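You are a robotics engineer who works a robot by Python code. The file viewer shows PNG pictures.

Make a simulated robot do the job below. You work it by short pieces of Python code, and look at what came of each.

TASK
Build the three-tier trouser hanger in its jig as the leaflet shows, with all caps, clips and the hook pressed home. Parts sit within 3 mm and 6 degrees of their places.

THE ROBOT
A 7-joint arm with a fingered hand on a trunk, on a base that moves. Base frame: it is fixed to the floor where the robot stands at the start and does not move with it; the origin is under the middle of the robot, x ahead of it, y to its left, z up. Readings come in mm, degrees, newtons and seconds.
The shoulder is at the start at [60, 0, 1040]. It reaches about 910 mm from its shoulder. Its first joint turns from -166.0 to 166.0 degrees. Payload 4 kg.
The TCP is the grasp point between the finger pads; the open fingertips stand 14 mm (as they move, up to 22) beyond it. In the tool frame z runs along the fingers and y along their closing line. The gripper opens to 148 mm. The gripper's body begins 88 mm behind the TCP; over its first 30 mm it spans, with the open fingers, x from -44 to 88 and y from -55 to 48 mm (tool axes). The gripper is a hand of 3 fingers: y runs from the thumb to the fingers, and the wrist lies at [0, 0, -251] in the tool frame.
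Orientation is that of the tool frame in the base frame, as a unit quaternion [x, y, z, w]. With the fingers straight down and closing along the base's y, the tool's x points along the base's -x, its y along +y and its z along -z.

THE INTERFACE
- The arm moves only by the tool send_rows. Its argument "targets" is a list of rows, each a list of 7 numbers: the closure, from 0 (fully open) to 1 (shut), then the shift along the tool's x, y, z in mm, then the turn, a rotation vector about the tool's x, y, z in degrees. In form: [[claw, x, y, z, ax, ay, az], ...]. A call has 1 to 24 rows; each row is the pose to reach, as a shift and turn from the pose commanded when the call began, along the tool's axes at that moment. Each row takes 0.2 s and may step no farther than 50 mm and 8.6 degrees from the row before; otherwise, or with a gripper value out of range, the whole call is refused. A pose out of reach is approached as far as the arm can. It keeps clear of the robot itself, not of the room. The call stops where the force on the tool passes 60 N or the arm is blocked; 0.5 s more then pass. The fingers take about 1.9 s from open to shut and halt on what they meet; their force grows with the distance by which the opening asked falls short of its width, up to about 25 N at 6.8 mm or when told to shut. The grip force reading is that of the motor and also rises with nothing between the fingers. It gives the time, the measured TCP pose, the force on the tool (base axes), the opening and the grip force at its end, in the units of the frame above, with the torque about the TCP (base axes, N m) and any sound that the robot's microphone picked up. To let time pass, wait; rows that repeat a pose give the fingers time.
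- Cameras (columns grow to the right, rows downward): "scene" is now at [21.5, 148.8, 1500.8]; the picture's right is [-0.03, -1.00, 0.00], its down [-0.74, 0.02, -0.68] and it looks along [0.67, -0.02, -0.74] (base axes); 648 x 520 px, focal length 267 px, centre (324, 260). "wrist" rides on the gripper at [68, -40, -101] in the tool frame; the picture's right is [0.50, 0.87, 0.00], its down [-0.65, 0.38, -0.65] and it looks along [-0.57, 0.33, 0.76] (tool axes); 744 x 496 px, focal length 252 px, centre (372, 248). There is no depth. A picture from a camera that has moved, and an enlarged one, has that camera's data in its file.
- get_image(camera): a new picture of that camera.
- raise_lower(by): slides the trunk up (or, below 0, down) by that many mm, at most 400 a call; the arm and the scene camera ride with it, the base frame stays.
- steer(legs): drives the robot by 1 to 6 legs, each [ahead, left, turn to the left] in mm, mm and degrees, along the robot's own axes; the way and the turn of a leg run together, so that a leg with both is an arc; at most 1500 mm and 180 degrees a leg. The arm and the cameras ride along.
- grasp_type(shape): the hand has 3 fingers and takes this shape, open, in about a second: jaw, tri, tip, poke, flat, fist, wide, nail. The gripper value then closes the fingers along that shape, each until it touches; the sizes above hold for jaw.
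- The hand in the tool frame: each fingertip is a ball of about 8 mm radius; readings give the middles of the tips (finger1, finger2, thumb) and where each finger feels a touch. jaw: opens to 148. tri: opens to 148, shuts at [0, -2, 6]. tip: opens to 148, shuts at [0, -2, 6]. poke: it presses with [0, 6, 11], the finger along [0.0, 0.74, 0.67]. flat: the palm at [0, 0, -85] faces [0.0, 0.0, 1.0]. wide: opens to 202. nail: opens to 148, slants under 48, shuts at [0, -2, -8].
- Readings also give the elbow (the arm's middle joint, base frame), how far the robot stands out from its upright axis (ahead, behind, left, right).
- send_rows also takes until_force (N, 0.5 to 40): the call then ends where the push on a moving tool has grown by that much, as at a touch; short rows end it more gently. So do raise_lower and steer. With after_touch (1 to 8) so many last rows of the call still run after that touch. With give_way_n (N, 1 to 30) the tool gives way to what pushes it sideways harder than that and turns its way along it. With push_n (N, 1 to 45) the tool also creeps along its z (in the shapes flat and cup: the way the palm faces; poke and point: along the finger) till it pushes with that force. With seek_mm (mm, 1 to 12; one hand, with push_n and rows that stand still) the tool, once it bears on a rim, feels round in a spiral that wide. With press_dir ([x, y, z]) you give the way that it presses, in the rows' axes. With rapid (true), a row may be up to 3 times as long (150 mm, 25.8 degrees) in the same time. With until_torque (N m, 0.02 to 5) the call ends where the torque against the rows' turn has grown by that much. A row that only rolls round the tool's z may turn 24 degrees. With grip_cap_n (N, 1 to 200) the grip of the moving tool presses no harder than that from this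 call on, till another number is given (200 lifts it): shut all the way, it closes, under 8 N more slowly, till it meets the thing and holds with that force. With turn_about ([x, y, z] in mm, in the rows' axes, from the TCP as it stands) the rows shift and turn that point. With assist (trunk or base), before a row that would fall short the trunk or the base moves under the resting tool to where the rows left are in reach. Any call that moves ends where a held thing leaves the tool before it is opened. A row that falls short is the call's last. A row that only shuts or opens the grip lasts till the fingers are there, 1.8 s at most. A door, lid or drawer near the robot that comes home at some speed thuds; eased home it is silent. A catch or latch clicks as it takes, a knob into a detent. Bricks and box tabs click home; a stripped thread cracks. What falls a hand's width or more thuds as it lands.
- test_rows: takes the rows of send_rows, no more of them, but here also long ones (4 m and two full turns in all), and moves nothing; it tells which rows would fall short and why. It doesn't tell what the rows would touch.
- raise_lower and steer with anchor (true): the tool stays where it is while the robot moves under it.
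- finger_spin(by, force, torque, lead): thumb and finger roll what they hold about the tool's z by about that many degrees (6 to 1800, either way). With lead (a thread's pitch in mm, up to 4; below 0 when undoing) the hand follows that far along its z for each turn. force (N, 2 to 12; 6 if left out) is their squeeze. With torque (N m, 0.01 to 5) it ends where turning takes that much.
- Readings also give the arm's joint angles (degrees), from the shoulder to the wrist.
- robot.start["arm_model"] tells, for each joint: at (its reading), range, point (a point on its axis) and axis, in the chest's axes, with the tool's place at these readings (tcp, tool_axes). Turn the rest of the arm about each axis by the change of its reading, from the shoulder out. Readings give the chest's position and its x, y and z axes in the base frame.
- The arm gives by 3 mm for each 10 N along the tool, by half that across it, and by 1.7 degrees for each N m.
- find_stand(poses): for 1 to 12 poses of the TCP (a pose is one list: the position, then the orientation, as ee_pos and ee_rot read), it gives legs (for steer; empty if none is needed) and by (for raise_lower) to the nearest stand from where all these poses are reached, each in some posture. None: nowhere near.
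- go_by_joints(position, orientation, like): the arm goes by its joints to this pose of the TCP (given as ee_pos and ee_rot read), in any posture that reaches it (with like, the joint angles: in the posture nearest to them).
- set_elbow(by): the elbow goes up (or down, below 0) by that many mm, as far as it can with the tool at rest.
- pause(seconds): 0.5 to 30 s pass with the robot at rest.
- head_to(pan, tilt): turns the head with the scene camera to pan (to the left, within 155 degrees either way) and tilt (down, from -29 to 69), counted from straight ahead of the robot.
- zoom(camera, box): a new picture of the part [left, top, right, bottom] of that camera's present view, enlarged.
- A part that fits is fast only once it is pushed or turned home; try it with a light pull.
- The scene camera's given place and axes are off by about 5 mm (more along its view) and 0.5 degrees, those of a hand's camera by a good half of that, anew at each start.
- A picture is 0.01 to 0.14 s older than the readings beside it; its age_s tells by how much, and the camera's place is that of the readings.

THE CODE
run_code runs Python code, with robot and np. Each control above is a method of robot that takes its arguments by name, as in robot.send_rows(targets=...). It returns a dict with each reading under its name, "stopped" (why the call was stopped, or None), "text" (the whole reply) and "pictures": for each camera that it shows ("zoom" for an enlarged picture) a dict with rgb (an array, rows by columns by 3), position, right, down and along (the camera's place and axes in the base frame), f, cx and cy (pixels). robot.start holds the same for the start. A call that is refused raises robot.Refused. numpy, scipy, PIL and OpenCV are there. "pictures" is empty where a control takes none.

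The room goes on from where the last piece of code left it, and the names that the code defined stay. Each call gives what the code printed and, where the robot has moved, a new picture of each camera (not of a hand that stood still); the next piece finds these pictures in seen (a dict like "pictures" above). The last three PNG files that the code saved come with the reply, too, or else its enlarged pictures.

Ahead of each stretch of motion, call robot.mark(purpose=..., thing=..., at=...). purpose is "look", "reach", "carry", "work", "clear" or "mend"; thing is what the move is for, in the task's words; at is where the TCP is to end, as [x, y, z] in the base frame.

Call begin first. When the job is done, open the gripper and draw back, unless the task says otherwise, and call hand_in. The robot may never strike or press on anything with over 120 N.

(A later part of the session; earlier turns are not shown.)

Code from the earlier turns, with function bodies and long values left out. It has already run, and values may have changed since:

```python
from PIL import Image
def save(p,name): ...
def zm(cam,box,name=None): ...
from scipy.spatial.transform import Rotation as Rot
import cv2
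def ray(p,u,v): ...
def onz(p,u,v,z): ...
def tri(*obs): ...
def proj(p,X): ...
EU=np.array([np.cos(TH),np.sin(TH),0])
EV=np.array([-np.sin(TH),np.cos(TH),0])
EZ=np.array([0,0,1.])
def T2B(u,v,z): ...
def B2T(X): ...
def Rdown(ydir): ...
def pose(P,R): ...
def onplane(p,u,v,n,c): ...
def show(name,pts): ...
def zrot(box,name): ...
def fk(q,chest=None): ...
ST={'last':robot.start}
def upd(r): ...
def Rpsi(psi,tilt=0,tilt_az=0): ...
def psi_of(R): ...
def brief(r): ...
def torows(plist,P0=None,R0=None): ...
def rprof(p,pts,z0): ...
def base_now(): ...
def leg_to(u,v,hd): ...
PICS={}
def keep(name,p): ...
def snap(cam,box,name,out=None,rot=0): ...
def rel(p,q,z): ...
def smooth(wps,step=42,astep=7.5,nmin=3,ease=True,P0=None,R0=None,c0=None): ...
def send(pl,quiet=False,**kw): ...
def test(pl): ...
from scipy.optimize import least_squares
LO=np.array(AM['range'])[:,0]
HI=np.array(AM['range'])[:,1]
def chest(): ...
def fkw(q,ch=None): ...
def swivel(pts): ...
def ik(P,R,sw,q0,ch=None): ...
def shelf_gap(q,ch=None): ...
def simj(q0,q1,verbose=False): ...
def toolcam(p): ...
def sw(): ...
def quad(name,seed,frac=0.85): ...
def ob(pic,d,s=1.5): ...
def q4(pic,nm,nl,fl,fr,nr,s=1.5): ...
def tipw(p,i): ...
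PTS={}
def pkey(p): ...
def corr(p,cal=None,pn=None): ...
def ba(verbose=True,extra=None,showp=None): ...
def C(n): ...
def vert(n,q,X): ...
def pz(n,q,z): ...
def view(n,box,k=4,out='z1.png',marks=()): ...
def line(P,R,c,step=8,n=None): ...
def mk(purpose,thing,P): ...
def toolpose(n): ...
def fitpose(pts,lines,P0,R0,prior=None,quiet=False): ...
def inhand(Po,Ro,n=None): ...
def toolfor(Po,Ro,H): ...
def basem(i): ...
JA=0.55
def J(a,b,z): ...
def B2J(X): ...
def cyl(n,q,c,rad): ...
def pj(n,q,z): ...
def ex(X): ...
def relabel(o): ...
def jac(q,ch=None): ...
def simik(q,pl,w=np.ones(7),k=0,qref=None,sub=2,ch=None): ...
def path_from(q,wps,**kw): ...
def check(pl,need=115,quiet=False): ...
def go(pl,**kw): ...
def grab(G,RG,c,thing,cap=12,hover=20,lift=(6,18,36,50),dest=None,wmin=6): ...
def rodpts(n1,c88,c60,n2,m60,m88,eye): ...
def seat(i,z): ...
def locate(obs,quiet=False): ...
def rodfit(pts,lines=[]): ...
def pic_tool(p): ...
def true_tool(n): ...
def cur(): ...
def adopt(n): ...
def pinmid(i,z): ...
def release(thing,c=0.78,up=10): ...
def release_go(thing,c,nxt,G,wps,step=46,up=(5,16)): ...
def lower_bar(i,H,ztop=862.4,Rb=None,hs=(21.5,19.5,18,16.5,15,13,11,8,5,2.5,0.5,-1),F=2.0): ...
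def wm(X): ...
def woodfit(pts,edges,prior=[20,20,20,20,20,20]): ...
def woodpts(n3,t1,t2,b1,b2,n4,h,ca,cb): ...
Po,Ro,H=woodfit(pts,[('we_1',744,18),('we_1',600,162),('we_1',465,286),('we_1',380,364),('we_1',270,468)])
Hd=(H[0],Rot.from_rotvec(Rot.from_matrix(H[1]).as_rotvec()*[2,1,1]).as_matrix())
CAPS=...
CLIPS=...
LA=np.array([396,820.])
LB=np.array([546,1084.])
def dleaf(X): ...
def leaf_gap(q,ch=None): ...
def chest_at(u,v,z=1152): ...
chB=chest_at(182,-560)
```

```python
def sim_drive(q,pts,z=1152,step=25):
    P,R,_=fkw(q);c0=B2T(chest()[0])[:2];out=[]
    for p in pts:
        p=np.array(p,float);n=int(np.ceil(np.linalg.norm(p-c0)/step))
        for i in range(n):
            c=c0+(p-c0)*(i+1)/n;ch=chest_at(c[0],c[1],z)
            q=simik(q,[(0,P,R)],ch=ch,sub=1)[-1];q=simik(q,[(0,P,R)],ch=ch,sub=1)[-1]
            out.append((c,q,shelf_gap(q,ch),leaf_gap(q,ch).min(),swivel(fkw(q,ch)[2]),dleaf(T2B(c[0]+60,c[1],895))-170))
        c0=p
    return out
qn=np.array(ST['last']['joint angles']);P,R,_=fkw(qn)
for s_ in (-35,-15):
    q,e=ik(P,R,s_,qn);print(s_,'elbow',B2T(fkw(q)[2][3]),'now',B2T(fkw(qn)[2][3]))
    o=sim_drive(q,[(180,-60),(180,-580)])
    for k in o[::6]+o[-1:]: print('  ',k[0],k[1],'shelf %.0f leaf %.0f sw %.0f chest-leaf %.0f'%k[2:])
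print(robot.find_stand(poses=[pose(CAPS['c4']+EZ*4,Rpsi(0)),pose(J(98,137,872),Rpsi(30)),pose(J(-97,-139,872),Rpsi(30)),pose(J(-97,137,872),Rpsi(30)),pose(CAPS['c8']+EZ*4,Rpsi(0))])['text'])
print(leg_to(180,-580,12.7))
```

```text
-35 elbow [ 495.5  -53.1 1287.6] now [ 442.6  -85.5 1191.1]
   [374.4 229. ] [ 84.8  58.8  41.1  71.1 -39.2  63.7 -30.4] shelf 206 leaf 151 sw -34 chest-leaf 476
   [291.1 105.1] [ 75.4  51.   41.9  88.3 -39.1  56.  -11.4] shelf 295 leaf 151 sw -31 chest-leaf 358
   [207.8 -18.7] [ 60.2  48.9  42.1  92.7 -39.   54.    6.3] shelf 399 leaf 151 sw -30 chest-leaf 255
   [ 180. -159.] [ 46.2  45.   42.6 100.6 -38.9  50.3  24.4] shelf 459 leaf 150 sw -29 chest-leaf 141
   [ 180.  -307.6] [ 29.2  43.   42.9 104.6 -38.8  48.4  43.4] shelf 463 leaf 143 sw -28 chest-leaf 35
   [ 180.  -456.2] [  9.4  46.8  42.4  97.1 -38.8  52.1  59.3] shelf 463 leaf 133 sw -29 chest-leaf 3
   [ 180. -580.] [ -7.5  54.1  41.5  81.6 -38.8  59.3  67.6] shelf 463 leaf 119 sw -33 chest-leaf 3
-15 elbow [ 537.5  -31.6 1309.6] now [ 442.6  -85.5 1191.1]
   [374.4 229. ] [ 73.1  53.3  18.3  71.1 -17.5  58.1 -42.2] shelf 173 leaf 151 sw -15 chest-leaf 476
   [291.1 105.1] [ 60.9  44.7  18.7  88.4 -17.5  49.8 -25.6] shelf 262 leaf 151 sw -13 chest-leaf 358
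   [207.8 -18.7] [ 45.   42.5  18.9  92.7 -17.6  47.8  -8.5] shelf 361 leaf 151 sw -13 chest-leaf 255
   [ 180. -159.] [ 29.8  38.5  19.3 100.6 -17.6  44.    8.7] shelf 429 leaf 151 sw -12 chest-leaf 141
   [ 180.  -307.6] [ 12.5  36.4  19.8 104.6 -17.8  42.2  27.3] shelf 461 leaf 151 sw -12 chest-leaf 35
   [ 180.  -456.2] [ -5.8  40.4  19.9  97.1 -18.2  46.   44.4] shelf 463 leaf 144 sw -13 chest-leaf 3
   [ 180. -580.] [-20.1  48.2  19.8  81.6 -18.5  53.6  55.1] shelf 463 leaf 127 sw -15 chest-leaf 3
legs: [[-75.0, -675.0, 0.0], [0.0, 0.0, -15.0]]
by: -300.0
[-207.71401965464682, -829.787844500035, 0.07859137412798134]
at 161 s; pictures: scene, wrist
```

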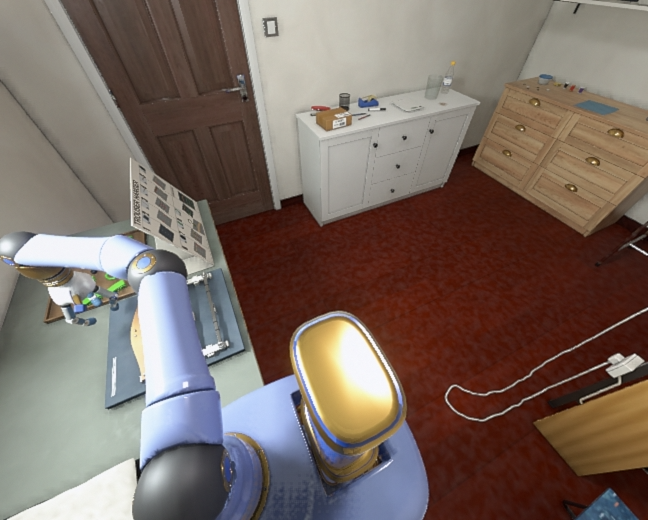

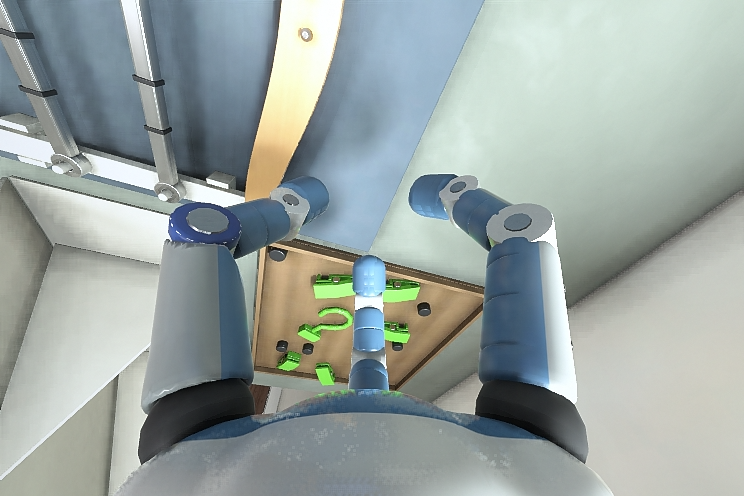

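```python
print('leaflet foot',pz('sY_leaf',(281,506),820),pz('sY_leaf',(566,318),820),'top',pz('sY_leaf',(344,181),1084),pz('sY_leaf',(648,17),1084))
for q in [(579,390),(582,420),(590,360)]:
    o,d=ray(C('wF_full'),*q);c=T2B(449,248,0)[:2];t=((c-o[:2])@d[:2])/(d[:2]@d[:2]);Y=o+d*t;print('chest tangent r %.0f at z %.0f'%(np.linalg.norm(Y[:2]-c),Y[2]))
mk('reach','first cap',CAPS['c3'])
r=upd(robot.set_elbow(by=108));brief(r);sw()
r=upd(robot.raise_lower(by=float(r['trunk travel left (down, up)'][1]),anchor=True));brief(r)
l1=leg_to(172,-60,12.7);print(l1)
r=upd(robot.steer(legs=[l1,[0,-515,0]],anchor=True));brief(r);sw();print(r['robot x, y, heading'],r['stands out'])
r=upd(robot.head_to(pan=-12,tilt=55))
```

```text
leaflet foot [ 393.4 -425.9  820. ] [ 400.3 -853.8  820. ] top [ 546.5 -415.2 1084. ] [ 552.3 -802.8 1084. ]
chest tangent r 142 at z 900
chest tangent r 153 at z 924
chest tangent r 119 at z 874
t 162.2 stop: None | uvz [ 700.5 -286.   935.1] psi -10.3 zax [-0.1 -0.2] | F [ 0.2  0.8 -0.2] Tq [-0.05, -0.03, 0.02] w 47.6 g 0.1
   q [84.1, 59.0, 38.2, 66.5, -35.9, 65.5, -35.4] elbow [ 498.7  -50.2 1293.6] chest [ 388.5  249.9 1142.9] tips [[27.9, 15.6, 5.5], [-27.8, 15.8, 5.7], [-0.5, -30.6, 5.7]]
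   > stops so far: 1
   swivel -32 shelf gap 193
t 163.2 stop: None | uvz [ 699.8 -285.3  934. ] psi -10.3 zax [-0.1 -0.2] | F [0.  0.2 0.1] Tq [0.0, 0.0, -0.02] w 47.6 g 0.0
   q [83.5, 59.7, 36.7, 66.8, -35.4, 64.0, -35.6] elbow [ 503.3  -51.3 1299.3] chest [ 388.4  250.  1156.4] tips [[27.9, 15.6, 5.5], [-27.8, 15.8, 5.7], [-0.5, -30.6, 5.7]]
   > stops so far: 1
[-216.15832558734448, -310.18368681277224, 0.07859137412798134]
t 182.0 stop: None | uvz [ 700.7 -292.3  935. ] psi -9.8 zax [-0.1 -0.2] | F [-0.3  0.5  0.4] Tq [0.01, -0.0, 0.01] w 47.6 g 0.0
   q [-10.3, 53.3, 35.7, 79.7, -33.6, 58.1, 63.2] elbow [ 512.1 -513.5 1330.2] chest [ 173.1 -586.2 1155.7] tips [[27.9, 15.6, 5.5], [-27.8, 15.8, 5.7], [-0.5, -30.6, 5.7]]
   > stops so far: 1
   swivel -28 shelf gap 468
[297.4, -531.8, 13.1] [584.0, 330.0, 392.0, 313.0]
at 184 s; pictures: scene, wrist
```

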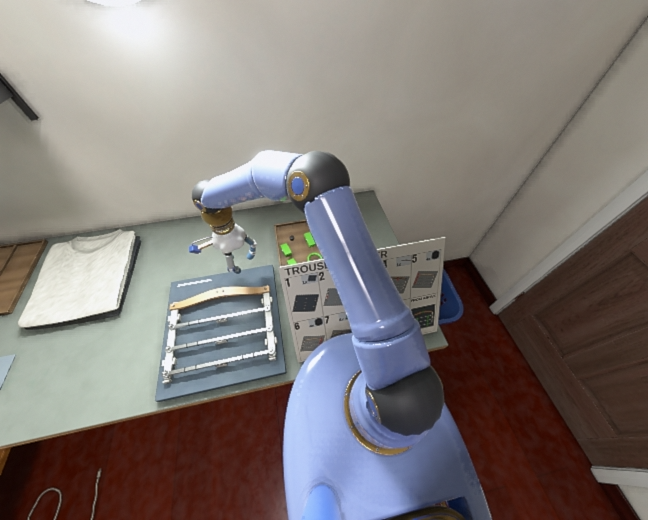

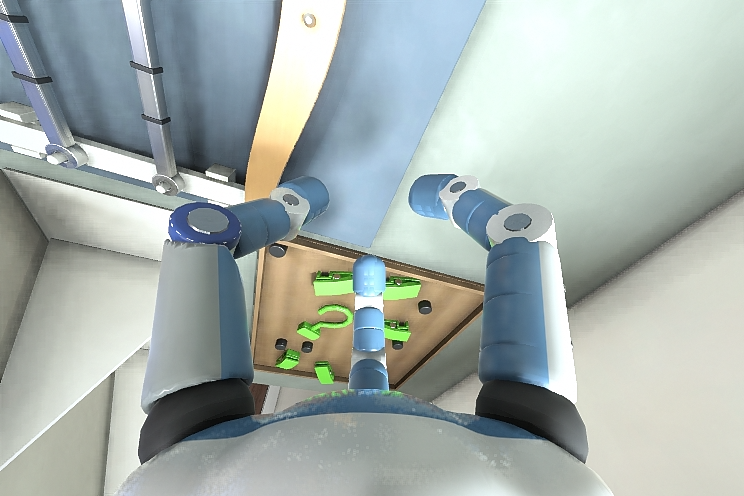

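```python
snap('scene',[400,285,450,340],'sB_above','z1.png');snap('scene',[315,308,375,356],'sB_p7','z2.png');snap('scene',[150,270,300,400],'sB_jig','z3.png')
for k in ('L0','L1','L2','L3','R0','R1','R2','R3'): print(k,proj(C('sB_jig'),PTS[k]))
```

```text
L0 [ 80.4 411.9]
L1 [ 93.5 311.8]
L2 [104.2 222.3]
L3 [114.  140.9]
R0 [510.4 321. ]
R1 [501.4 230.2]
R2 [493.2 147.7]
R3 [485.9  71.9]
at 184 s; pictures: z1.png, z2.png, z3.png
```

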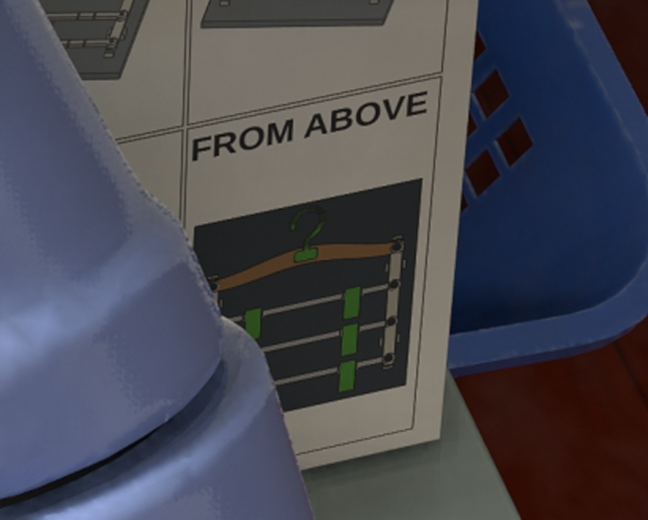

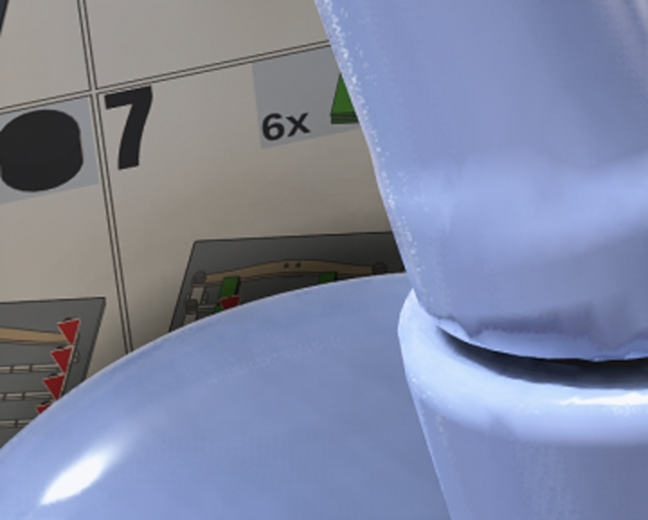

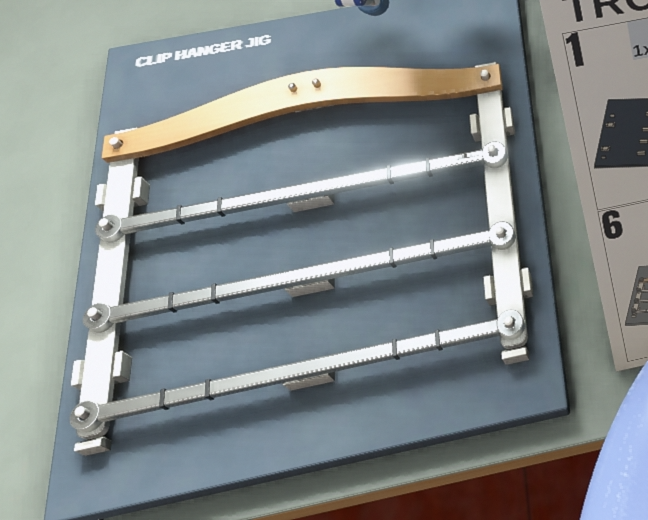

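```python
for k,a,b in [('c1',(148,232.5),(636,199)),('c2',(237,186.5),(541,326)),('c6',(420,265),(221,338)),('c8',(468,296),(130,329))]:
    X,e=tri((C('sY_tray2'),*a),(C('wg_2'),*b));print(k,B2T(X),e)
X,e=tri((C('sY_tray2'),300,421),(C('wg_1'),283,178));print('c7',B2T(X),e)
def ortho(n,u0,u1,v0,v1,z,k=3):
    us=np.arange(u1,u0,-1/k);vs=np.arange(v1,v0,-1/k);U,V=np.meshgrid(us,vs,indexing='ij')
    X=U[...,None]*EU+V[...,None]*EV+z*EZ;c=C(n);d=X-c['position'];w=d@c['along']
    mx=(c['cx']+c['f']*(d@c['right'])/w-0.5).astype(np.float32);my=(c['cy']+c['f']*(d@c['down'])/w-0.5).astype(np.float32)
    mx[w<=0]=-10
    im=cv2.remap(np.asarray(PICS[n]['rgb']).astype(np.uint8),mx,my,cv2.INTER_CUBIC)
    return im
def grid(im,u0,u1,v0,v1,k,st=50):
    im=im.copy()
    for u in range(int(np.ceil(u0/st))*st,int(u1),st):
        y=int((u1-u)*k);cv2.line(im,(0,y),(12,y),(255,255,0),1);cv2.putText(im,str(u),(14,y+4),0,0.4,(255,255,0),1)
    for v in range(int(np.ceil(v0/st))*st,int(v1),st):
        x=int((v1-v)*k);cv2.line(im,(x,0),(x,12),(255,255,0),1);cv2.putText(im,str(v),(x-14,24),0,0.4,(255,255,0),1)
    return im
box=(610,935,-760,-390)
Image.fromarray(grid(ortho('sY_tray2',*box,840,2.5),*box,2.5)).save('z1.png')
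snap('wrist',[250,235,450,395],'wh_2','z2.png')
```

```text
c1 [ 853.5 -479.8  817.8] [0.04970244431916554, 0.04970244431922198]
c2 [ 854.4 -577.8  825.3] [1.1653996320434012, 1.165399632043422]
c6 [ 711.6 -628.1  833.8] [1.630247805092427, 1.6302478050924865]
c8 [ 670.2 -634.4  833.6] [1.5400274393622437, 1.5400274393619193]
c7 [ 640.8 -418.7  837.9] [0.4738869508351818, 0.4738869508350839]
at 184 s; pictures: z1.png, z2.png
```

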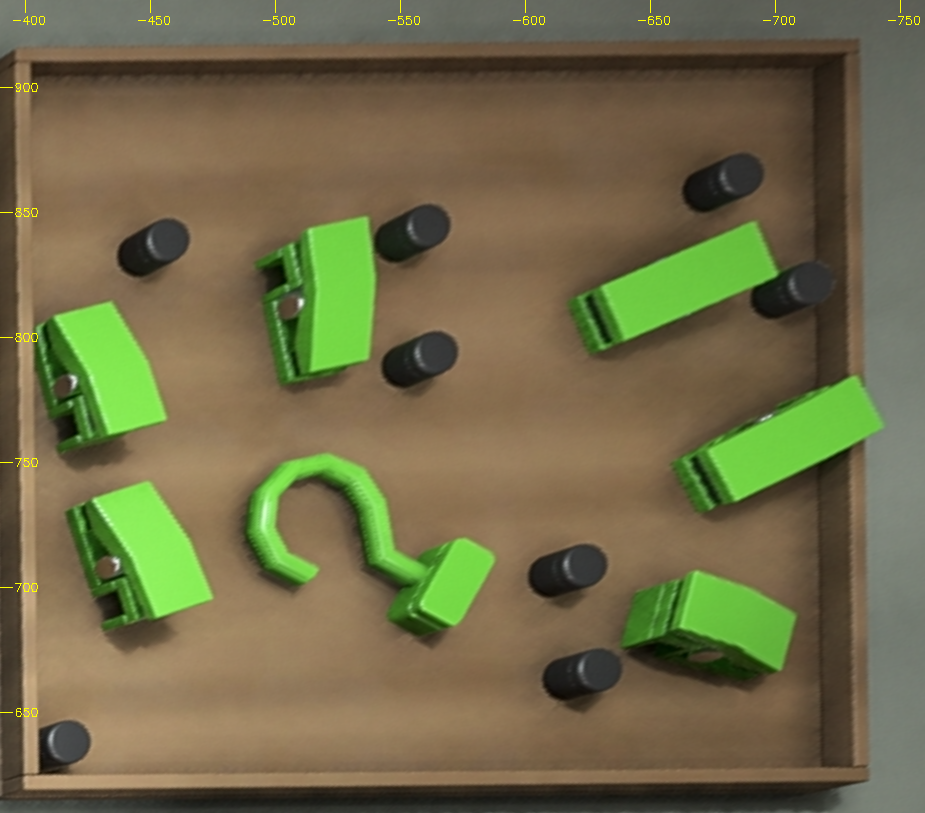

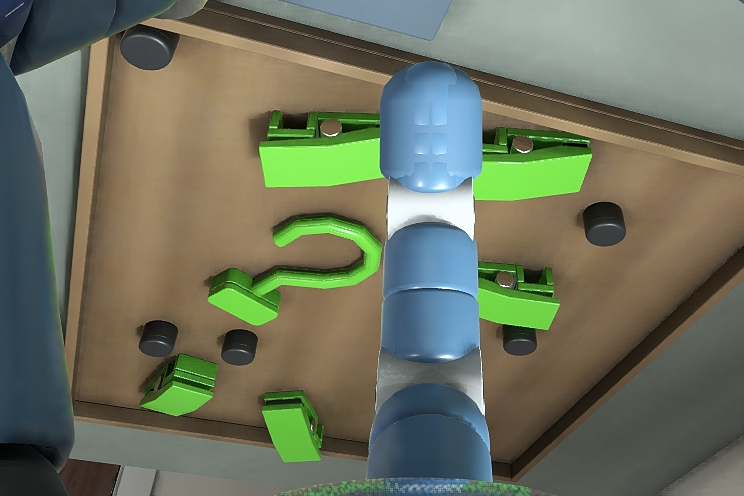

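```python
def check(pl,need=115,leaf=9,quiet=False):
    q0=np.array(ST['last']['joint angles']);p0,R0,_=fkw(q0);P0,Rm=cur()
    qs=simik(q0,[(c_,P+(p0-P0),R) for c_,P,R in pl]);g=[shelf_gap(q) for q in qs];Q=np.array(qs);lg=np.array([leaf_gap(q) for q in qs]).min(axis=0)
    marg=np.minimum(Q-LO,HI-Q).min(axis=0)
    ok=min(g)>=need and marg.min()>2 and lg.min()>=leaf
    if not quiet or not ok: print('rows',len(pl),'leaf gaps',lg.round(0),'end swivel %.0f'%swivel(fkw(qs[-1])[2]),'end q',qs[-1].round(0),'margins',marg.round(0),'OK' if ok else 'NOT OK')
    return ok
def sw():
    q=np.array(ST['last']['joint angles']);print('   swivel %.0f leaf gaps'%swivel(fkw(q)[2]),leaf_gap(q).round(0))
G=T2B(840,-457,843)
mk('reach','first left cap',G)
r=go(smooth([(0.8,T2B(800,-410,912),Rpsi(20)),(0.8,G+EZ*45,Rpsi(30))]))
_=robot.get_image(camera='wrist')
snap('wrist',[310,130,430,230],'wi_1','z1.png');snap('wrist',[0,100,744,400],'wi_2');_=snap('scene',[265,215,345,275],'si','z2.png')
```

```text
rows 8 leaf gaps [ 73.  79. 149. 178. 169.] end swivel -38 end q [  6.  71.  41.  55. -42.  67.   0.] margins [156.  47. 106.  53. 122.  48. 113.] OK
t 186.2 stop: None | uvz [ 839.3 -456.6  888.7] psi 30.0 zax [-0.3  0.1] | F [ 0.9 -0.3 -0.2] Tq [-0.04, -0.0, -0.04] w 29.6 g 0.0
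   q [4.9, 70.4, 39.4, 54.1, -40.3, 67.0, -0.8] elbow [ 560.8 -587.7 1241.7] chest [ 173.2 -586.1 1155.7] tips [[19.3, 11.4, 5.6], [-18.3, 10.6, 6.0], [0.5, -22.3, 5.6]]
   > joints allow a turn about the tool's z of: [200.0, -180.0]
   > stops so far: 1
   swivel -37 leaf gaps [ 74.  80. 243. 211. 270.]
at 186 s; pictures: scene, wrist, z1.png, z2.png
```

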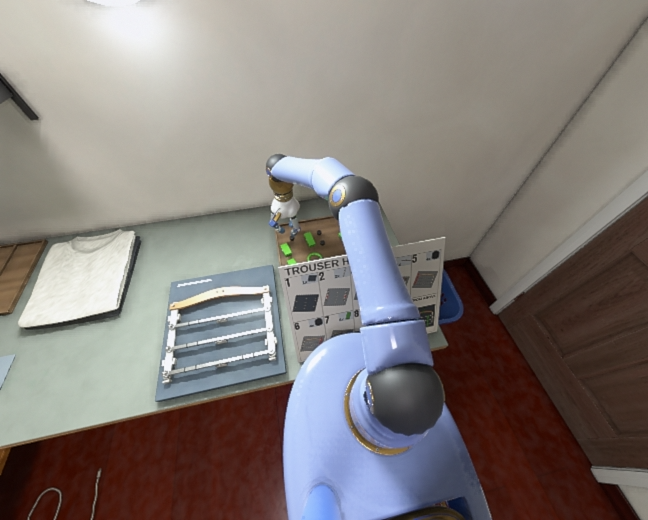

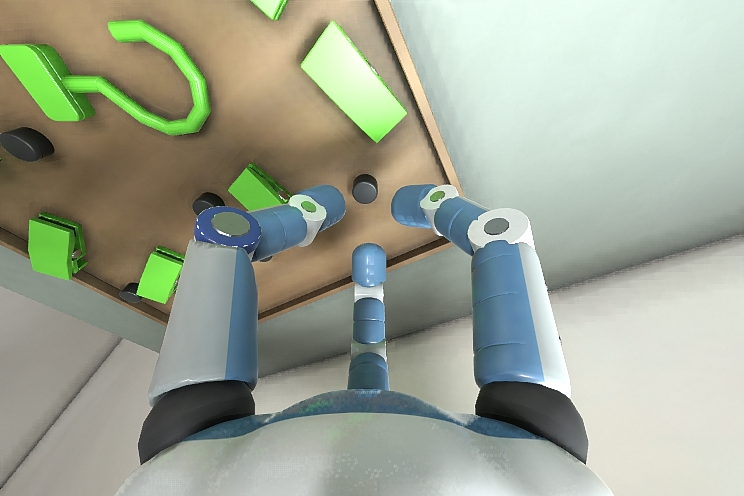

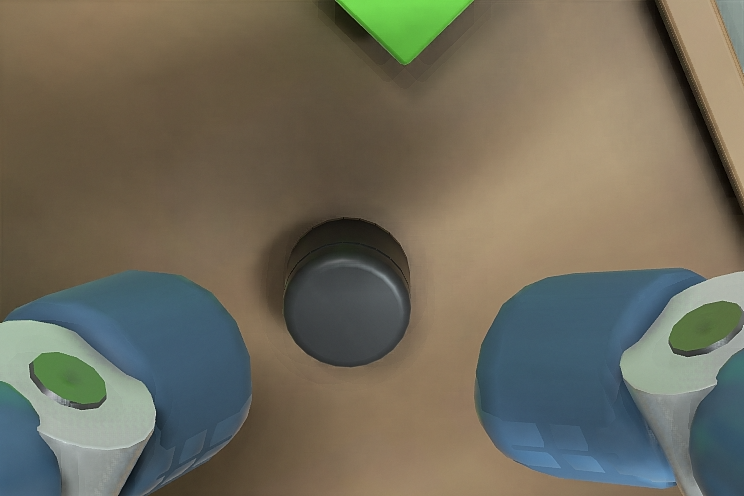

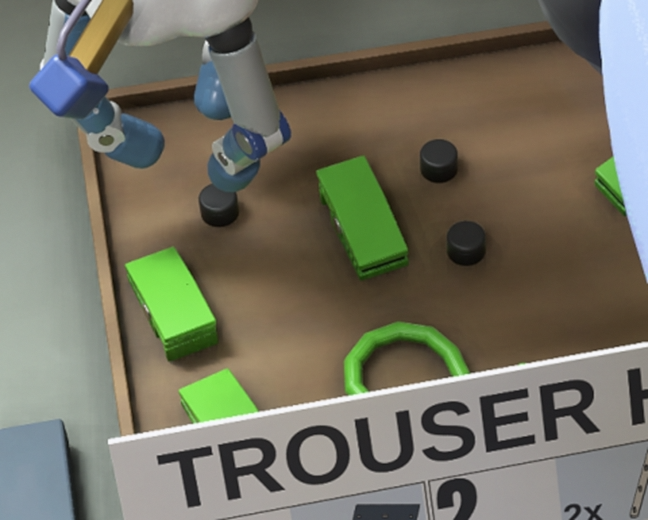

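```python
X,e=tri((C('sY_tray2'),148,232),(C('wi_1'),347,309),(C('wh_2'),605,230));print('c1 top',B2T(X),e)
for k,a,b in [('c2',(237,186.5),(439,154)),('c3',(285,223),(466,236))]:
    Y,e=tri((C('sY_tray2'),*a),(C('si'),*b));print(k,B2T(Y),e)
ang=np.linspace(0,2*np.pi,48,endpoint=False)
def capcloud(r,h,f=1.5):
    rings=[(r,0),(r,h-f),(r-f*0.3,h-f*0.3),(r-f,h)]
    return np.vstack([np.column_stack([a*np.cos(ang),a*np.sin(ang),np.full(48,b)]) for a,b in rings])
def projN(c,X):
    d=X-c['position'];w=d@c['along'];return np.column_stack([c['cx']+c['f']*(d@c['right'])/w,c['cy']+c['f']*(d@c['down'])/w])
DIRS=np.column_stack([np.cos(ang[::2]),np.sin(ang[::2])])
def darkblob(n,seed,rad):
    im=np.asarray(PICS[n]['rgb']).astype(np.float32);im=cv2.GaussianBlur(im,(0,0),1.0)
    r_,g_,b_=im[...,0],im[...,1],im[...,2]
    warm=(r_-b_)/(r_+g_+b_+20);grn=(g_-np.maximum(r_,b_))/(r_+g_+b_+20);blue=(b_-r_)/(r_+g_+b_+20)
    m=((warm<0.075)&(grn<0.06)&(blue<0.11)&(im.max(axis=2)<150)).astype(np.uint8)
    yy,xx=np.mgrid[:m.shape[0],:m.shape[1]];m[np.hypot(xx-seed[0],yy-seed[1])>rad]=0
    m=cv2.morphologyEx(m,cv2.MORPH_OPEN,np.ones((5,5),np.uint8));n_,lab=cv2.connectedComponents(m)
    m=(lab==lab[int(seed[1]),int(seed[0])]);ys,xs=np.nonzero(m);return np.column_stack([xs,ys])+0.5
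def drawcloud(n,X,out,extra=None):
    im=np.asarray(PICS[n]['rgb']).astype(np.uint8).copy();q=projN(C(n),X)
    cv2.polylines(im,[cv2.convexHull((q*16).astype(np.int32))],True,(255,0,0),1,cv2.LINE_AA,4)
    if extra is not None: cv2.polylines(im,[cv2.convexHull(extra.astype(np.int32))],True,(0,255,255),1)
    Image.fromarray(im).save(out)
bl=darkblob('wi_1',(347,300),100);sup=(bl@DIRS.T).max(axis=0)+0.5
for zf in (826,828,830):
    f=lambda x:(projN(C('wi_1'),capcloud(x[2],x[3])+[x[0],x[1],zf])@DIRS.T).max(axis=0)-sup
    s=least_squares(f,[X[0],X[1],8,11]);print(zf,B2T([s.x[0],s.x[1],zf]),s.x[2:],np.abs(s.fun).max())
drawcloud('wi_1',capcloud(*s.x[2:])+[s.x[0],s.x[1],zf],'z1.png',bl)
```

```text
c1 top [ 843.6 -462.9  831.9] [1.7378221517574184, 0.767185395424822, 1.0645857305435384]
c2 [ 850.3 -568.   832.3] [0.7131617636041514, 0.7131617636041334]
c3 [ 799.2 -570.6  832.6] [0.7195835253838275, 0.7195835253837767]
826 [ 843.8 -463.4  826. ] [8.8 6.3] 3.9882079869833547
828 [ 843.  -462.8  828. ] [8.7 6.3] 3.9890757157109817
830 [ 842.1 -462.2  830. ] [8.6 6.2] 3.989965298259932
at 186 s; pictures: z1.png
```

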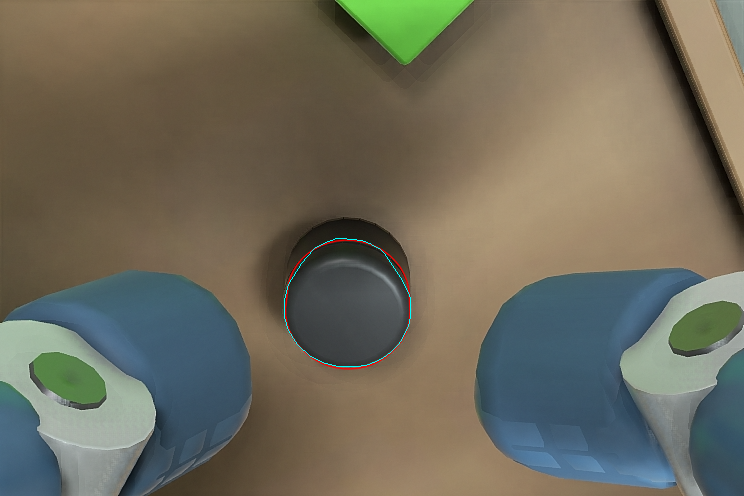

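```python
def darkblob(n,seed,rad,k=0.5):
    im=np.asarray(PICS[n]['rgb']).astype(np.float32);im=cv2.GaussianBlur(im,(0,0),0.8)
    r_,g_,b_=im[...,0],im[...,1],im[...,2]
    warm=(r_-b_)/(r_+g_+b_+20);grn=(g_-np.maximum(r_,b_))/(r_+g_+b_+20);blue=(b_-r_)/(r_+g_+b_+20)
    yy,xx=np.mgrid[:r_.shape[0],:r_.shape[1]];d=np.hypot(xx-seed[0],yy-seed[1])
    bg=np.median(r_[(d>rad*0.85)&(d<rad*1.1)&(warm>0.09)])
    m=((((warm<0.07)&(im.max(axis=2)<150))|(r_<k*bg))&(grn<0.08)&(blue<0.11)).astype(np.uint8)
    m[d>rad]=0
    m=cv2.morphologyEx(m,cv2.MORPH_OPEN,np.ones((5,5),np.uint8));n_,lab=cv2.connectedComponents(m)
    m=(lab==lab[int(seed[1]),int(seed[0])]);ys,xs=np.nonzero(m);return np.column_stack([xs,ys])+0.5
def support(bl): return (bl@DIRS.T).max(axis=0)+0.5
V={'c1':[('wi_1',(347,295),100),('sY_tray2',(148,237),22),('wh_2',(605,224),34)],'c2':[('si',(439,161),32),('sY_tray2',(237,191),19)],'c3':[('si',(466,243),32),('sY_tray2',(285,228),22)]}
SUP={(k,n):support(darkblob(n,s_,rad)) for k in V for n,s_,rad in V[k]}
def f(x):
    out=[]
    for i,k in enumerate(V):
        for n,_,_ in V[k]: out.append((projN(C(n),capcloud(x[0],x[1])+[x[3+2*i],x[4+2*i],x[2]])@DIRS.T).max(axis=0)-SUP[(k,n)])
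    return np.concatenate(out)
s=least_squares(f,np.r_[8.8,11,822,X[:2],CAPS['c2'][:2],CAPS['c3'][:2]],loss='soft_l1');print(s.x[:3],[B2T([*s.x[3+2*i:5+2*i],0]) for i in range(3)],np.abs(s.fun).reshape(-1,24).max(axis=1))
drawcloud('wi_1',capcloud(*s.x[:2])+[s.x[3],s.x[4],s.x[2]],'z1.png',darkblob(*V['c1'][0]))
drawcloud('si',capcloud(*s.x[:2])+[s.x[7],s.x[8],s.x[2]],'z2.png',darkblob(*V['c3'][0]))
Y,e=tri((C('sY_tray2'),27,203),(C('si'),72,97));print('rim corner',B2T(Y),e)
snap('wrist',[0,0,420,200],'wi_3','z3.png')
```

```text
[  9.   11.3 823.5] [array([ 842.2, -462.3,    0. ]), array([ 847.8, -567.6,    0. ]), array([ 796.8, -570.4,    0. ])] [9.  1.8 2.7 1.3 2.3 1.4 1.8]
rim corner [ 921.8 -402.4  829.3] [0.7602615161512282, 0.7602615161513149]
at 186 s; pictures: z1.png, z2.png, z3.png
```

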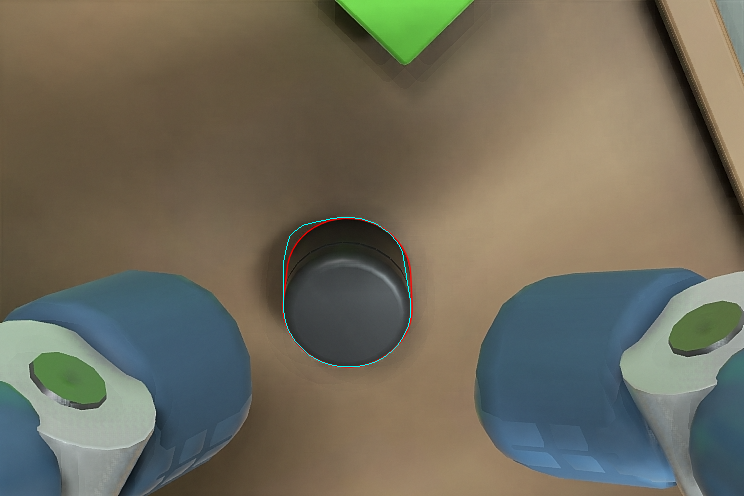

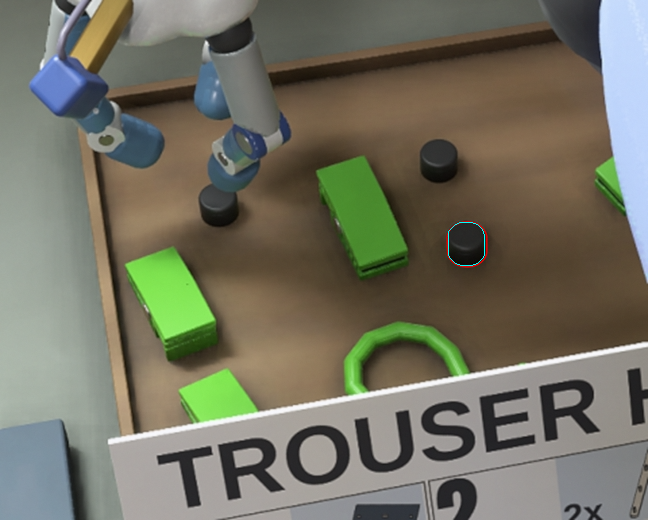

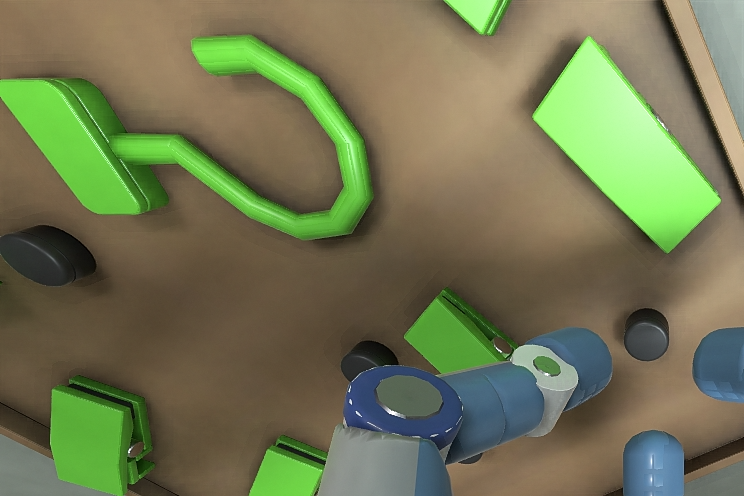

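```python
CAPR,CAPH,FLOOR=9.0,11.4,823.3
def capfind(n,seed,rad,out=None,zf=None):
    zf=FLOOR if zf is None else zf
    bl=darkblob(n,seed,rad);sup=support(bl);X=onz(C(n),*bl.mean(axis=0),zf+6)
    f=lambda x:(projN(C(n),capcloud(CAPR,CAPH)+[x[0],x[1],zf])@DIRS.T).max(axis=0)-sup
    s=least_squares(f,X[:2],loss='cauchy',f_scale=1.5);Y=np.array([s.x[0],s.x[1],zf])
    print('cap',B2T(Y),'median res %.1f'%np.median(np.abs(s.fun)))
    if out: drawcloud(n,capcloud(CAPR,CAPH)+Y,out,bl)
    return Y
adopt('wi_1')
Y=capfind('wi_1',(347,295),100)
r=grab(Y+EZ*14.6,Rpsi(30),0.8,'first left cap',cap=15,dest=J(98,137.5,877),lift=(6,18,36,55))
_=robot.get_image(camera='wrist')
snap('wrist',[320,175,420,255],'wj_1','z1.png');_=snap('scene',[265,205,315,245],'sj','z2.png')
```

```text
cap [ 842.3 -462.4  823.3] median res 0.9
t 189.0 stop: stopped in row 7: the force on the tool changed by as much as was asked; the commanded pose now lies on the row's line, as far along as the tool got | uvz [ 843.5 -460.7  841.3] psi 30.0 zax [ 0.3 -0.2] | F [-0.1  0.2 -0.1] Tq [-0.0, -0.01, 0.01] w 29.5 g 0.1
   q [4.8, 75.7, 39.2, 52.4, -43.5, 63.4, -0.3] elbow [ 567.5 -588.9 1211.1] chest [ 172.2 -584.9 1156.5] tips [[20.6, 11.3, 5.2], [-18.3, 10.6, 6.0], [0.6, -22.8, 5.9]]
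   > joints allow a turn about the tool's z of: [200.0, -180.0]
   > stops so far: 1
   > stopped in row 7: the force on the tool changed by as much as was asked; the commanded pose now lies on the row's line, as far along as the tool got
stopped high
at 189 s; pictures: scene, wrist, z1.png, z2.png
```

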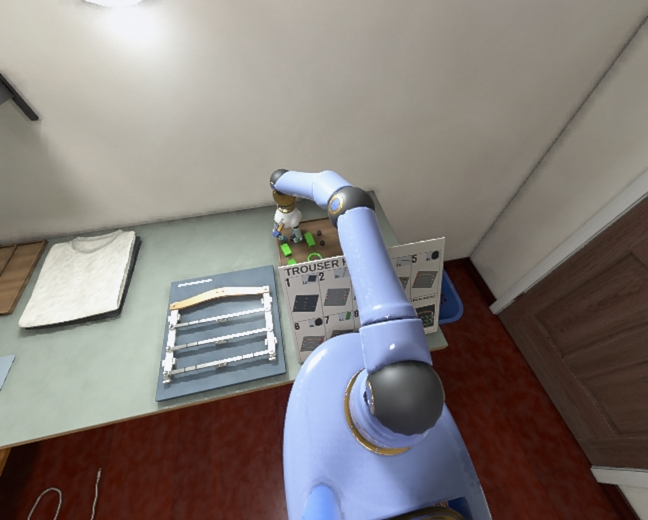

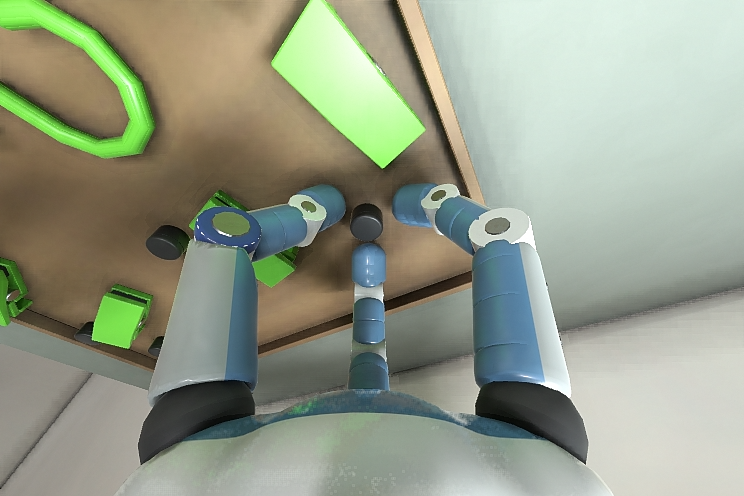

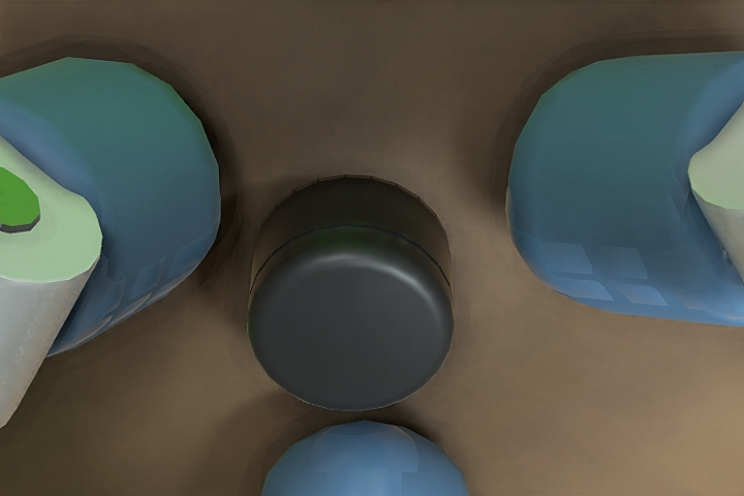

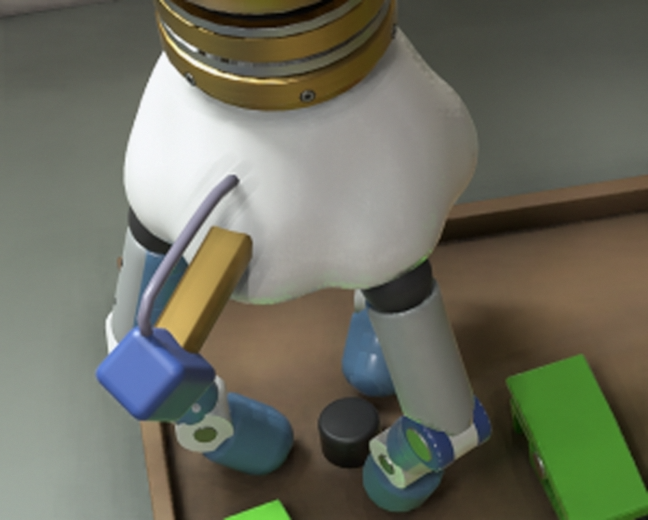

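```python
bl=darkblob('wj_1',(351,295),135,k=0.42)
hand_pts=np.array([(350,175),(300,188),(403,189),(264,226),(440,226),(252,262),(451,258),(248,322),(454,318),(258,362),(444,363),(300,399),(404,398),(352,411)],float)
hand_pts1=np.array([(346,218),(315,226),(379,227),(295,247),(399,247),(286,275),(408,272),(283,310),(411,310),(292,340),(402,341),(318,361),(376,361),(347,367)],float)
def hulldist(q,pts):
    h=cv2.convexHull(q.astype(np.float32));return np.array([cv2.pointPolygonTest(h,(float(a),float(b)),True) for a,b in pts])
def f(x):
    cl=capcloud(x[0],x[1]);out=[hulldist(projN(C('wj_1'),cl+[x[3],x[4],x[2]]+x[9:12]),hand_pts)/2,hulldist(projN(C('wi_1'),cl+[x[3],x[4],x[2]]),hand_pts1),x[9:12]/0.8]
    for i,k in enumerate(V):
        for n,_,_ in V[k]:
            if n!='wi_1': out.append(((projN(C(n),cl+[x[3+2*i],x[4+2*i],x[2]])@DIRS.T).max(axis=0)-SUP[(k,n)])/4)
    return np.concatenate(out)
s=least_squares(f,np.r_[9,11.4,823.3,Y[:2],T2B(847.8,-567.6,0)[:2],T2B(796.8,-570.4,0)[:2],0,0,0],loss='soft_l1',diff_step=1e-4,x_scale=1.0);print(s.x[:3],B2T([*s.x[3:5],0]),s.x[9:],s.fun[:28])
Pw,Rw=true_tool('wj_1');print('tool',B2T(Pw))
for zf in (823,825,827):
    g=lambda x:hulldist(projN(C('wj_1'),capcloud(x[0],x[1])+[x[2],x[3],zf]),hand_pts)
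    t=least_squares(g,[9,11.4,Y[0],Y[1]],diff_step=1e-4);print(zf,t.x[:2].round(2).tolist(),Rw.T@(np.array([t.x[2],t.x[3],zf])-Pw),np.abs(t.fun).max())
```

```text
[  8.8  11.8 825.2] [ 841.7 -462.     0. ] [-0.  -0.5  0. ] [ 3.3  3.6  3.4  3.2  2.   0.3 -0.6  0.9 -0.2 -1.6 -2.4 -2.2 -2.2 -2.8
 -2.4 -2.6 -1.4 -0.6  0.4 -0.8  0.9 -0.1 -0.3 -0.3 -0.1  1.5  2.1  2.6]
tool [ 842.8 -462.1  842.2]
823 [9.01, 11.7] [-1.6 -0.1 19.2] 2.111237166286403
825 [8.86, 11.52] [-0.4 -0.8 17.2] 2.1149003704505085
827 [8.71, 11.34] [ 0.8 -1.4 15.2] 2.1195802480537402
at 189 s; pictures: none, as the robot has not moved
```

```python
P,R=adopt('wj_1');Y=np.array([*s.x[3:5],825.2])+s.x[9:12]*[1,1,0]
P1=np.array([Y[0],Y[1],P[2]]);print(B2T(P1-P))
r=send([(0.8,P1-EZ*h,R) for h in (0.5,1.5,2.5,3.5,4.5)],until_force=4)
print(B2T(cur()[0]))
```

```text
[-1.2 -0.4  0. ]
t 190.7 stop: stopped in row 5: the force on the tool changed by as much as was asked; the commanded pose now lies on the row's line, as far along as the tool got | uvz [ 841.2 -461.7  841.7] psi 30.0 zax [ 0.3 -0.2] | F [-0.1 -0.4 -0.5] Tq [0.02, 0.01, 0.0] w 30.7 g 0.0
   q [4.9, 75.5, 39.1, 53.0, -43.4, 63.1, -0.2] elbow [ 567.2 -590.  1216.4] chest [ 172.2 -584.9 1156.5] tips [[20.6, 11.3, 5.2], [-18.3, 10.6, 6.0], [0.6, -22.8, 5.9]]
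   > joints allow a turn about the tool's z of: [200.0, -180.0]
   > stops so far: 1
   > stopped in row 5: the force on the tool changed by as much as was asked; the commanded pose now lies on the row's line, as far along as the tool got
[ 841.7 -462.9  841.7]
at 191 s; pictures: scene, wrist
```

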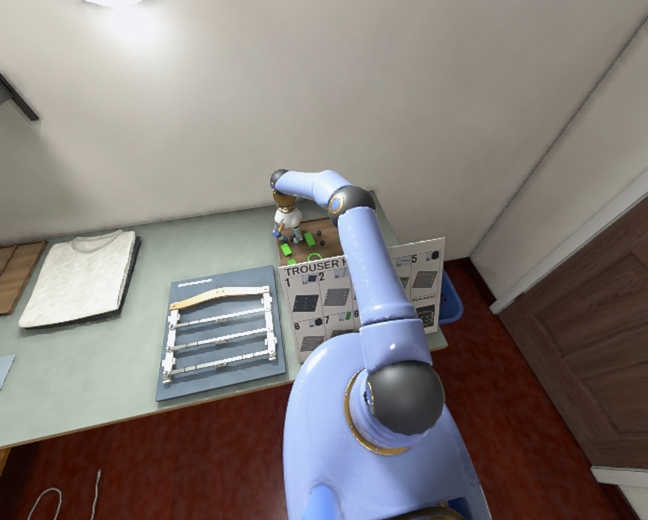

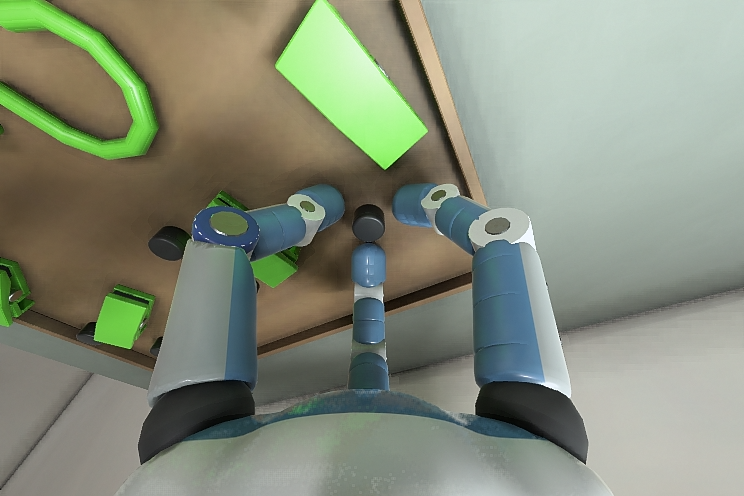

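```python
CAPR,CAPH,FLOOR=8.75,11.4,826.5
P,R=cur()
r=send([(1,P,R)]*2,grip_cap_n=12)
if r['grasp_force']<8: r=upd(robot.pause(seconds=0.5));brief(r)
if r['grasp_force']>6 and r['width']>10:
    mk('carry','first left cap',J(98,137.5,877))
    P,R=cur();r=send([(1,P+EZ*h,R) for h in (5,16,34,55)])
_=robot.get_image(camera='wrist')
snap('wrist',[320,175,420,255],'wk_1','z1.png');_=snap('scene',[265,195,315,235],'sk','z2.png')
```

```text
t 192.8 stop: None | uvz [ 841.4 -462.1  841.6] psi 30.0 zax [ 0.4 -0.2] | F [-1.1 -0.6  0.5] Tq [0.0, 0.01, -0.01] w 16.5 g 12.1
   q [5.0, 75.5, 39.1, 53.0, -43.4, 63.1, -0.2] elbow [ 567.2 -590.  1216.4] chest [ 172.1 -584.9 1156.5] tips [[12.7, 6.9, 4.8], [-10.9, 6.6, 4.4], [-0.5, -13.8, 4.9]]
   > mean force: [-0.16, -0.11, 0.27]
   > touch: [[7.8, 4.5, 4.8], [-6.3, 4.5, 6.3], [-0.3, -9.6, 5.5]]
   > joints allow a turn about the tool's z of: [200.0, -180.0]
   > stops so far: 1
t 194.1 stop: None | uvz [ 842.5 -463.   896.3] psi 30.0 zax [ 0.4 -0.2] | F [-0.3 -0.6  0.1] Tq [0.04, 0.01, 0.0] w 16.5 g 11.7
   q [5.7, 69.7, 40.0, 54.7, -41.1, 66.9, -0.6] elbow [ 563.  -594.1 1247. ] chest [ 172.3 -584.9 1156.5] tips [[12.7, 6.9, 4.8], [-10.9, 6.6, 4.4], [-0.5, -13.8, 4.9]]
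   > touch: [[7.8, 3.2, 5.2], [-7.7, 4.6, 6.3], [0.5, -9.1, 4.9]]
   > joints allow a turn about the tool's z of: [200.0, -180.0]
   > stops so far: 1
at 194 s; pictures: scene, wrist, z1.png, z2.png
```

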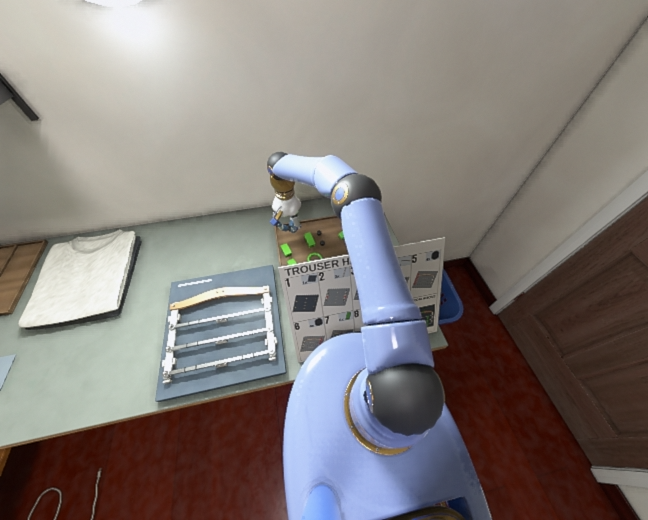

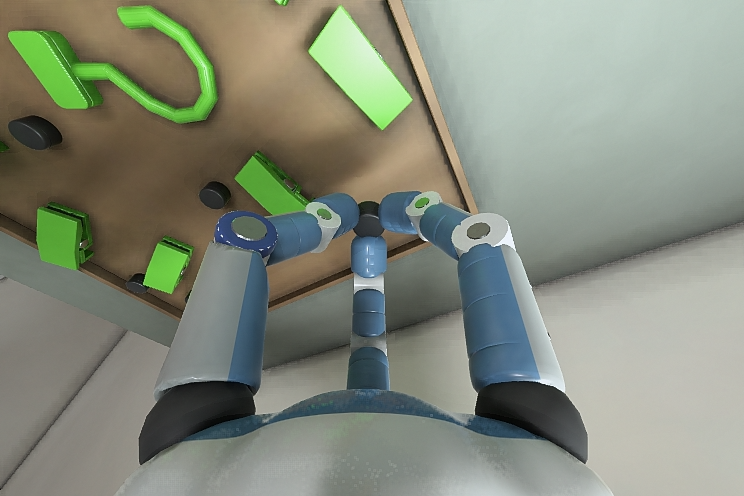

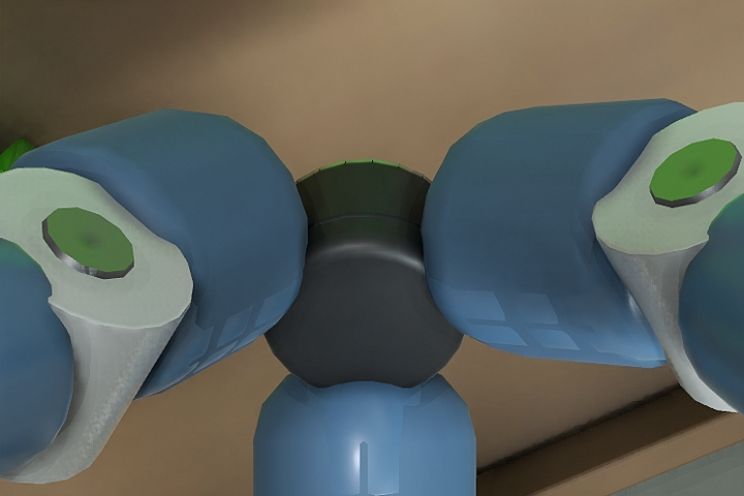

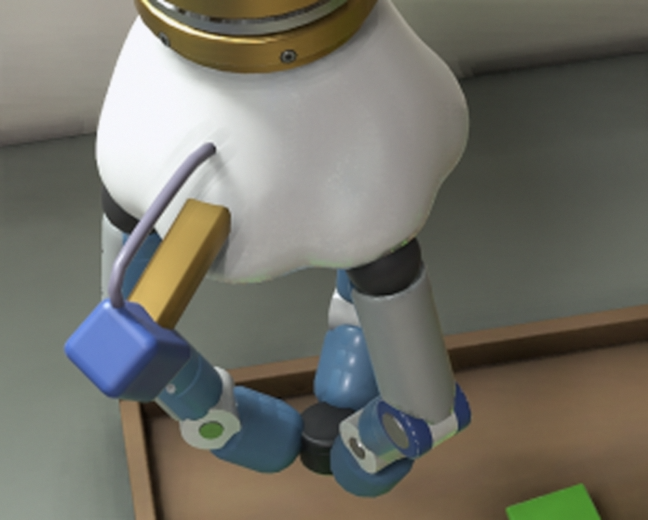

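```python
def capinhand(n,pts,zprior=(15.5,1.5)):
    Pw,Rw=true_tool(n);cl=capcloud(CAPR,CAPH)*[1,1,-1];pts=np.array(pts,float)
    def g(x): return np.r_[hulldist(projN(C(n),Pw+(cl+x)@Rw.T),pts)/2,x[0]/0.6,x[1]/0.6,(x[2]-zprior[0])/zprior[1]]
    t=least_squares(g,[0.1,0.1,15.5],diff_step=1e-2);print('cap bottom centre in hand',t.x.round(2).tolist(),'res',t.fun);return t.x
hc=capinhand('wk_1',[(365,160),(320,168),(296,181),(410,168),(432,180),(266,335),(280,362),(298,376),(462,337),(450,362),(434,378)])
Rc=Rpsi(30)
X=PTS['L3'].copy();X[2]=877
Pt=X-Rc@hc
pl=smooth([(1,T2B(745,-280,912),Rc),(1,Pt+EZ*12+EU*18-EV*28,Rc),(1,Pt,Rc)])
r=go(pl)
_=robot.get_image(camera='wrist')
snap('wrist',[300,130,440,255],'wl_1','z1.png');_=snap('scene',[150,255,230,335],'sl','z2.png')
```

```text
cap bottom centre in hand [2.19, -0.86, 16.08] res [-0.2 -0.8 -1.3 -0.8 -1.1 -0.  -1.3 -0.1  0.4 -1.2 -1.4  3.7 -1.4  0.4]
rows 13 leaf gaps [ 84.  89. 190. 182. 204.] end swivel -38 end q [-38.  74.  40.  44. -41.  71.  37.] margins [126.  44. 106.  42. 123.  44. 135.] OK
t 197.4 stop: None | uvz [622.6 -78.4 891.2] psi 30.1 zax [-0.1 -0.1] | F [-0.  -0.5 -0.4] Tq [0.01, -0.0, 0.0] w 16.6 g 12.5
   q [-38.3, 74.3, 40.2, 44.1, -40.9, 71.6, 36.8] elbow [ 477.3 -359.2 1218.7] chest [ 173.1 -586.4 1154.7] tips [[12.7, 6.9, 4.8], [-12.1, 6.8, 5.4], [-0.1, -15.3, 5.1]]
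   > touch: [[7.5, 3.8, 6.0], [-6.6, 4.3, 5.7], [0.1, -9.0, 5.0]]
   > joints allow a turn about the tool's z of: [150.0, -210.0]
   > stops so far: 1
   swivel -38 leaf gaps [ 86.  86. 294. 353. 306.]
at 197 s; pictures: scene, wrist, z1.png, z2.png
```

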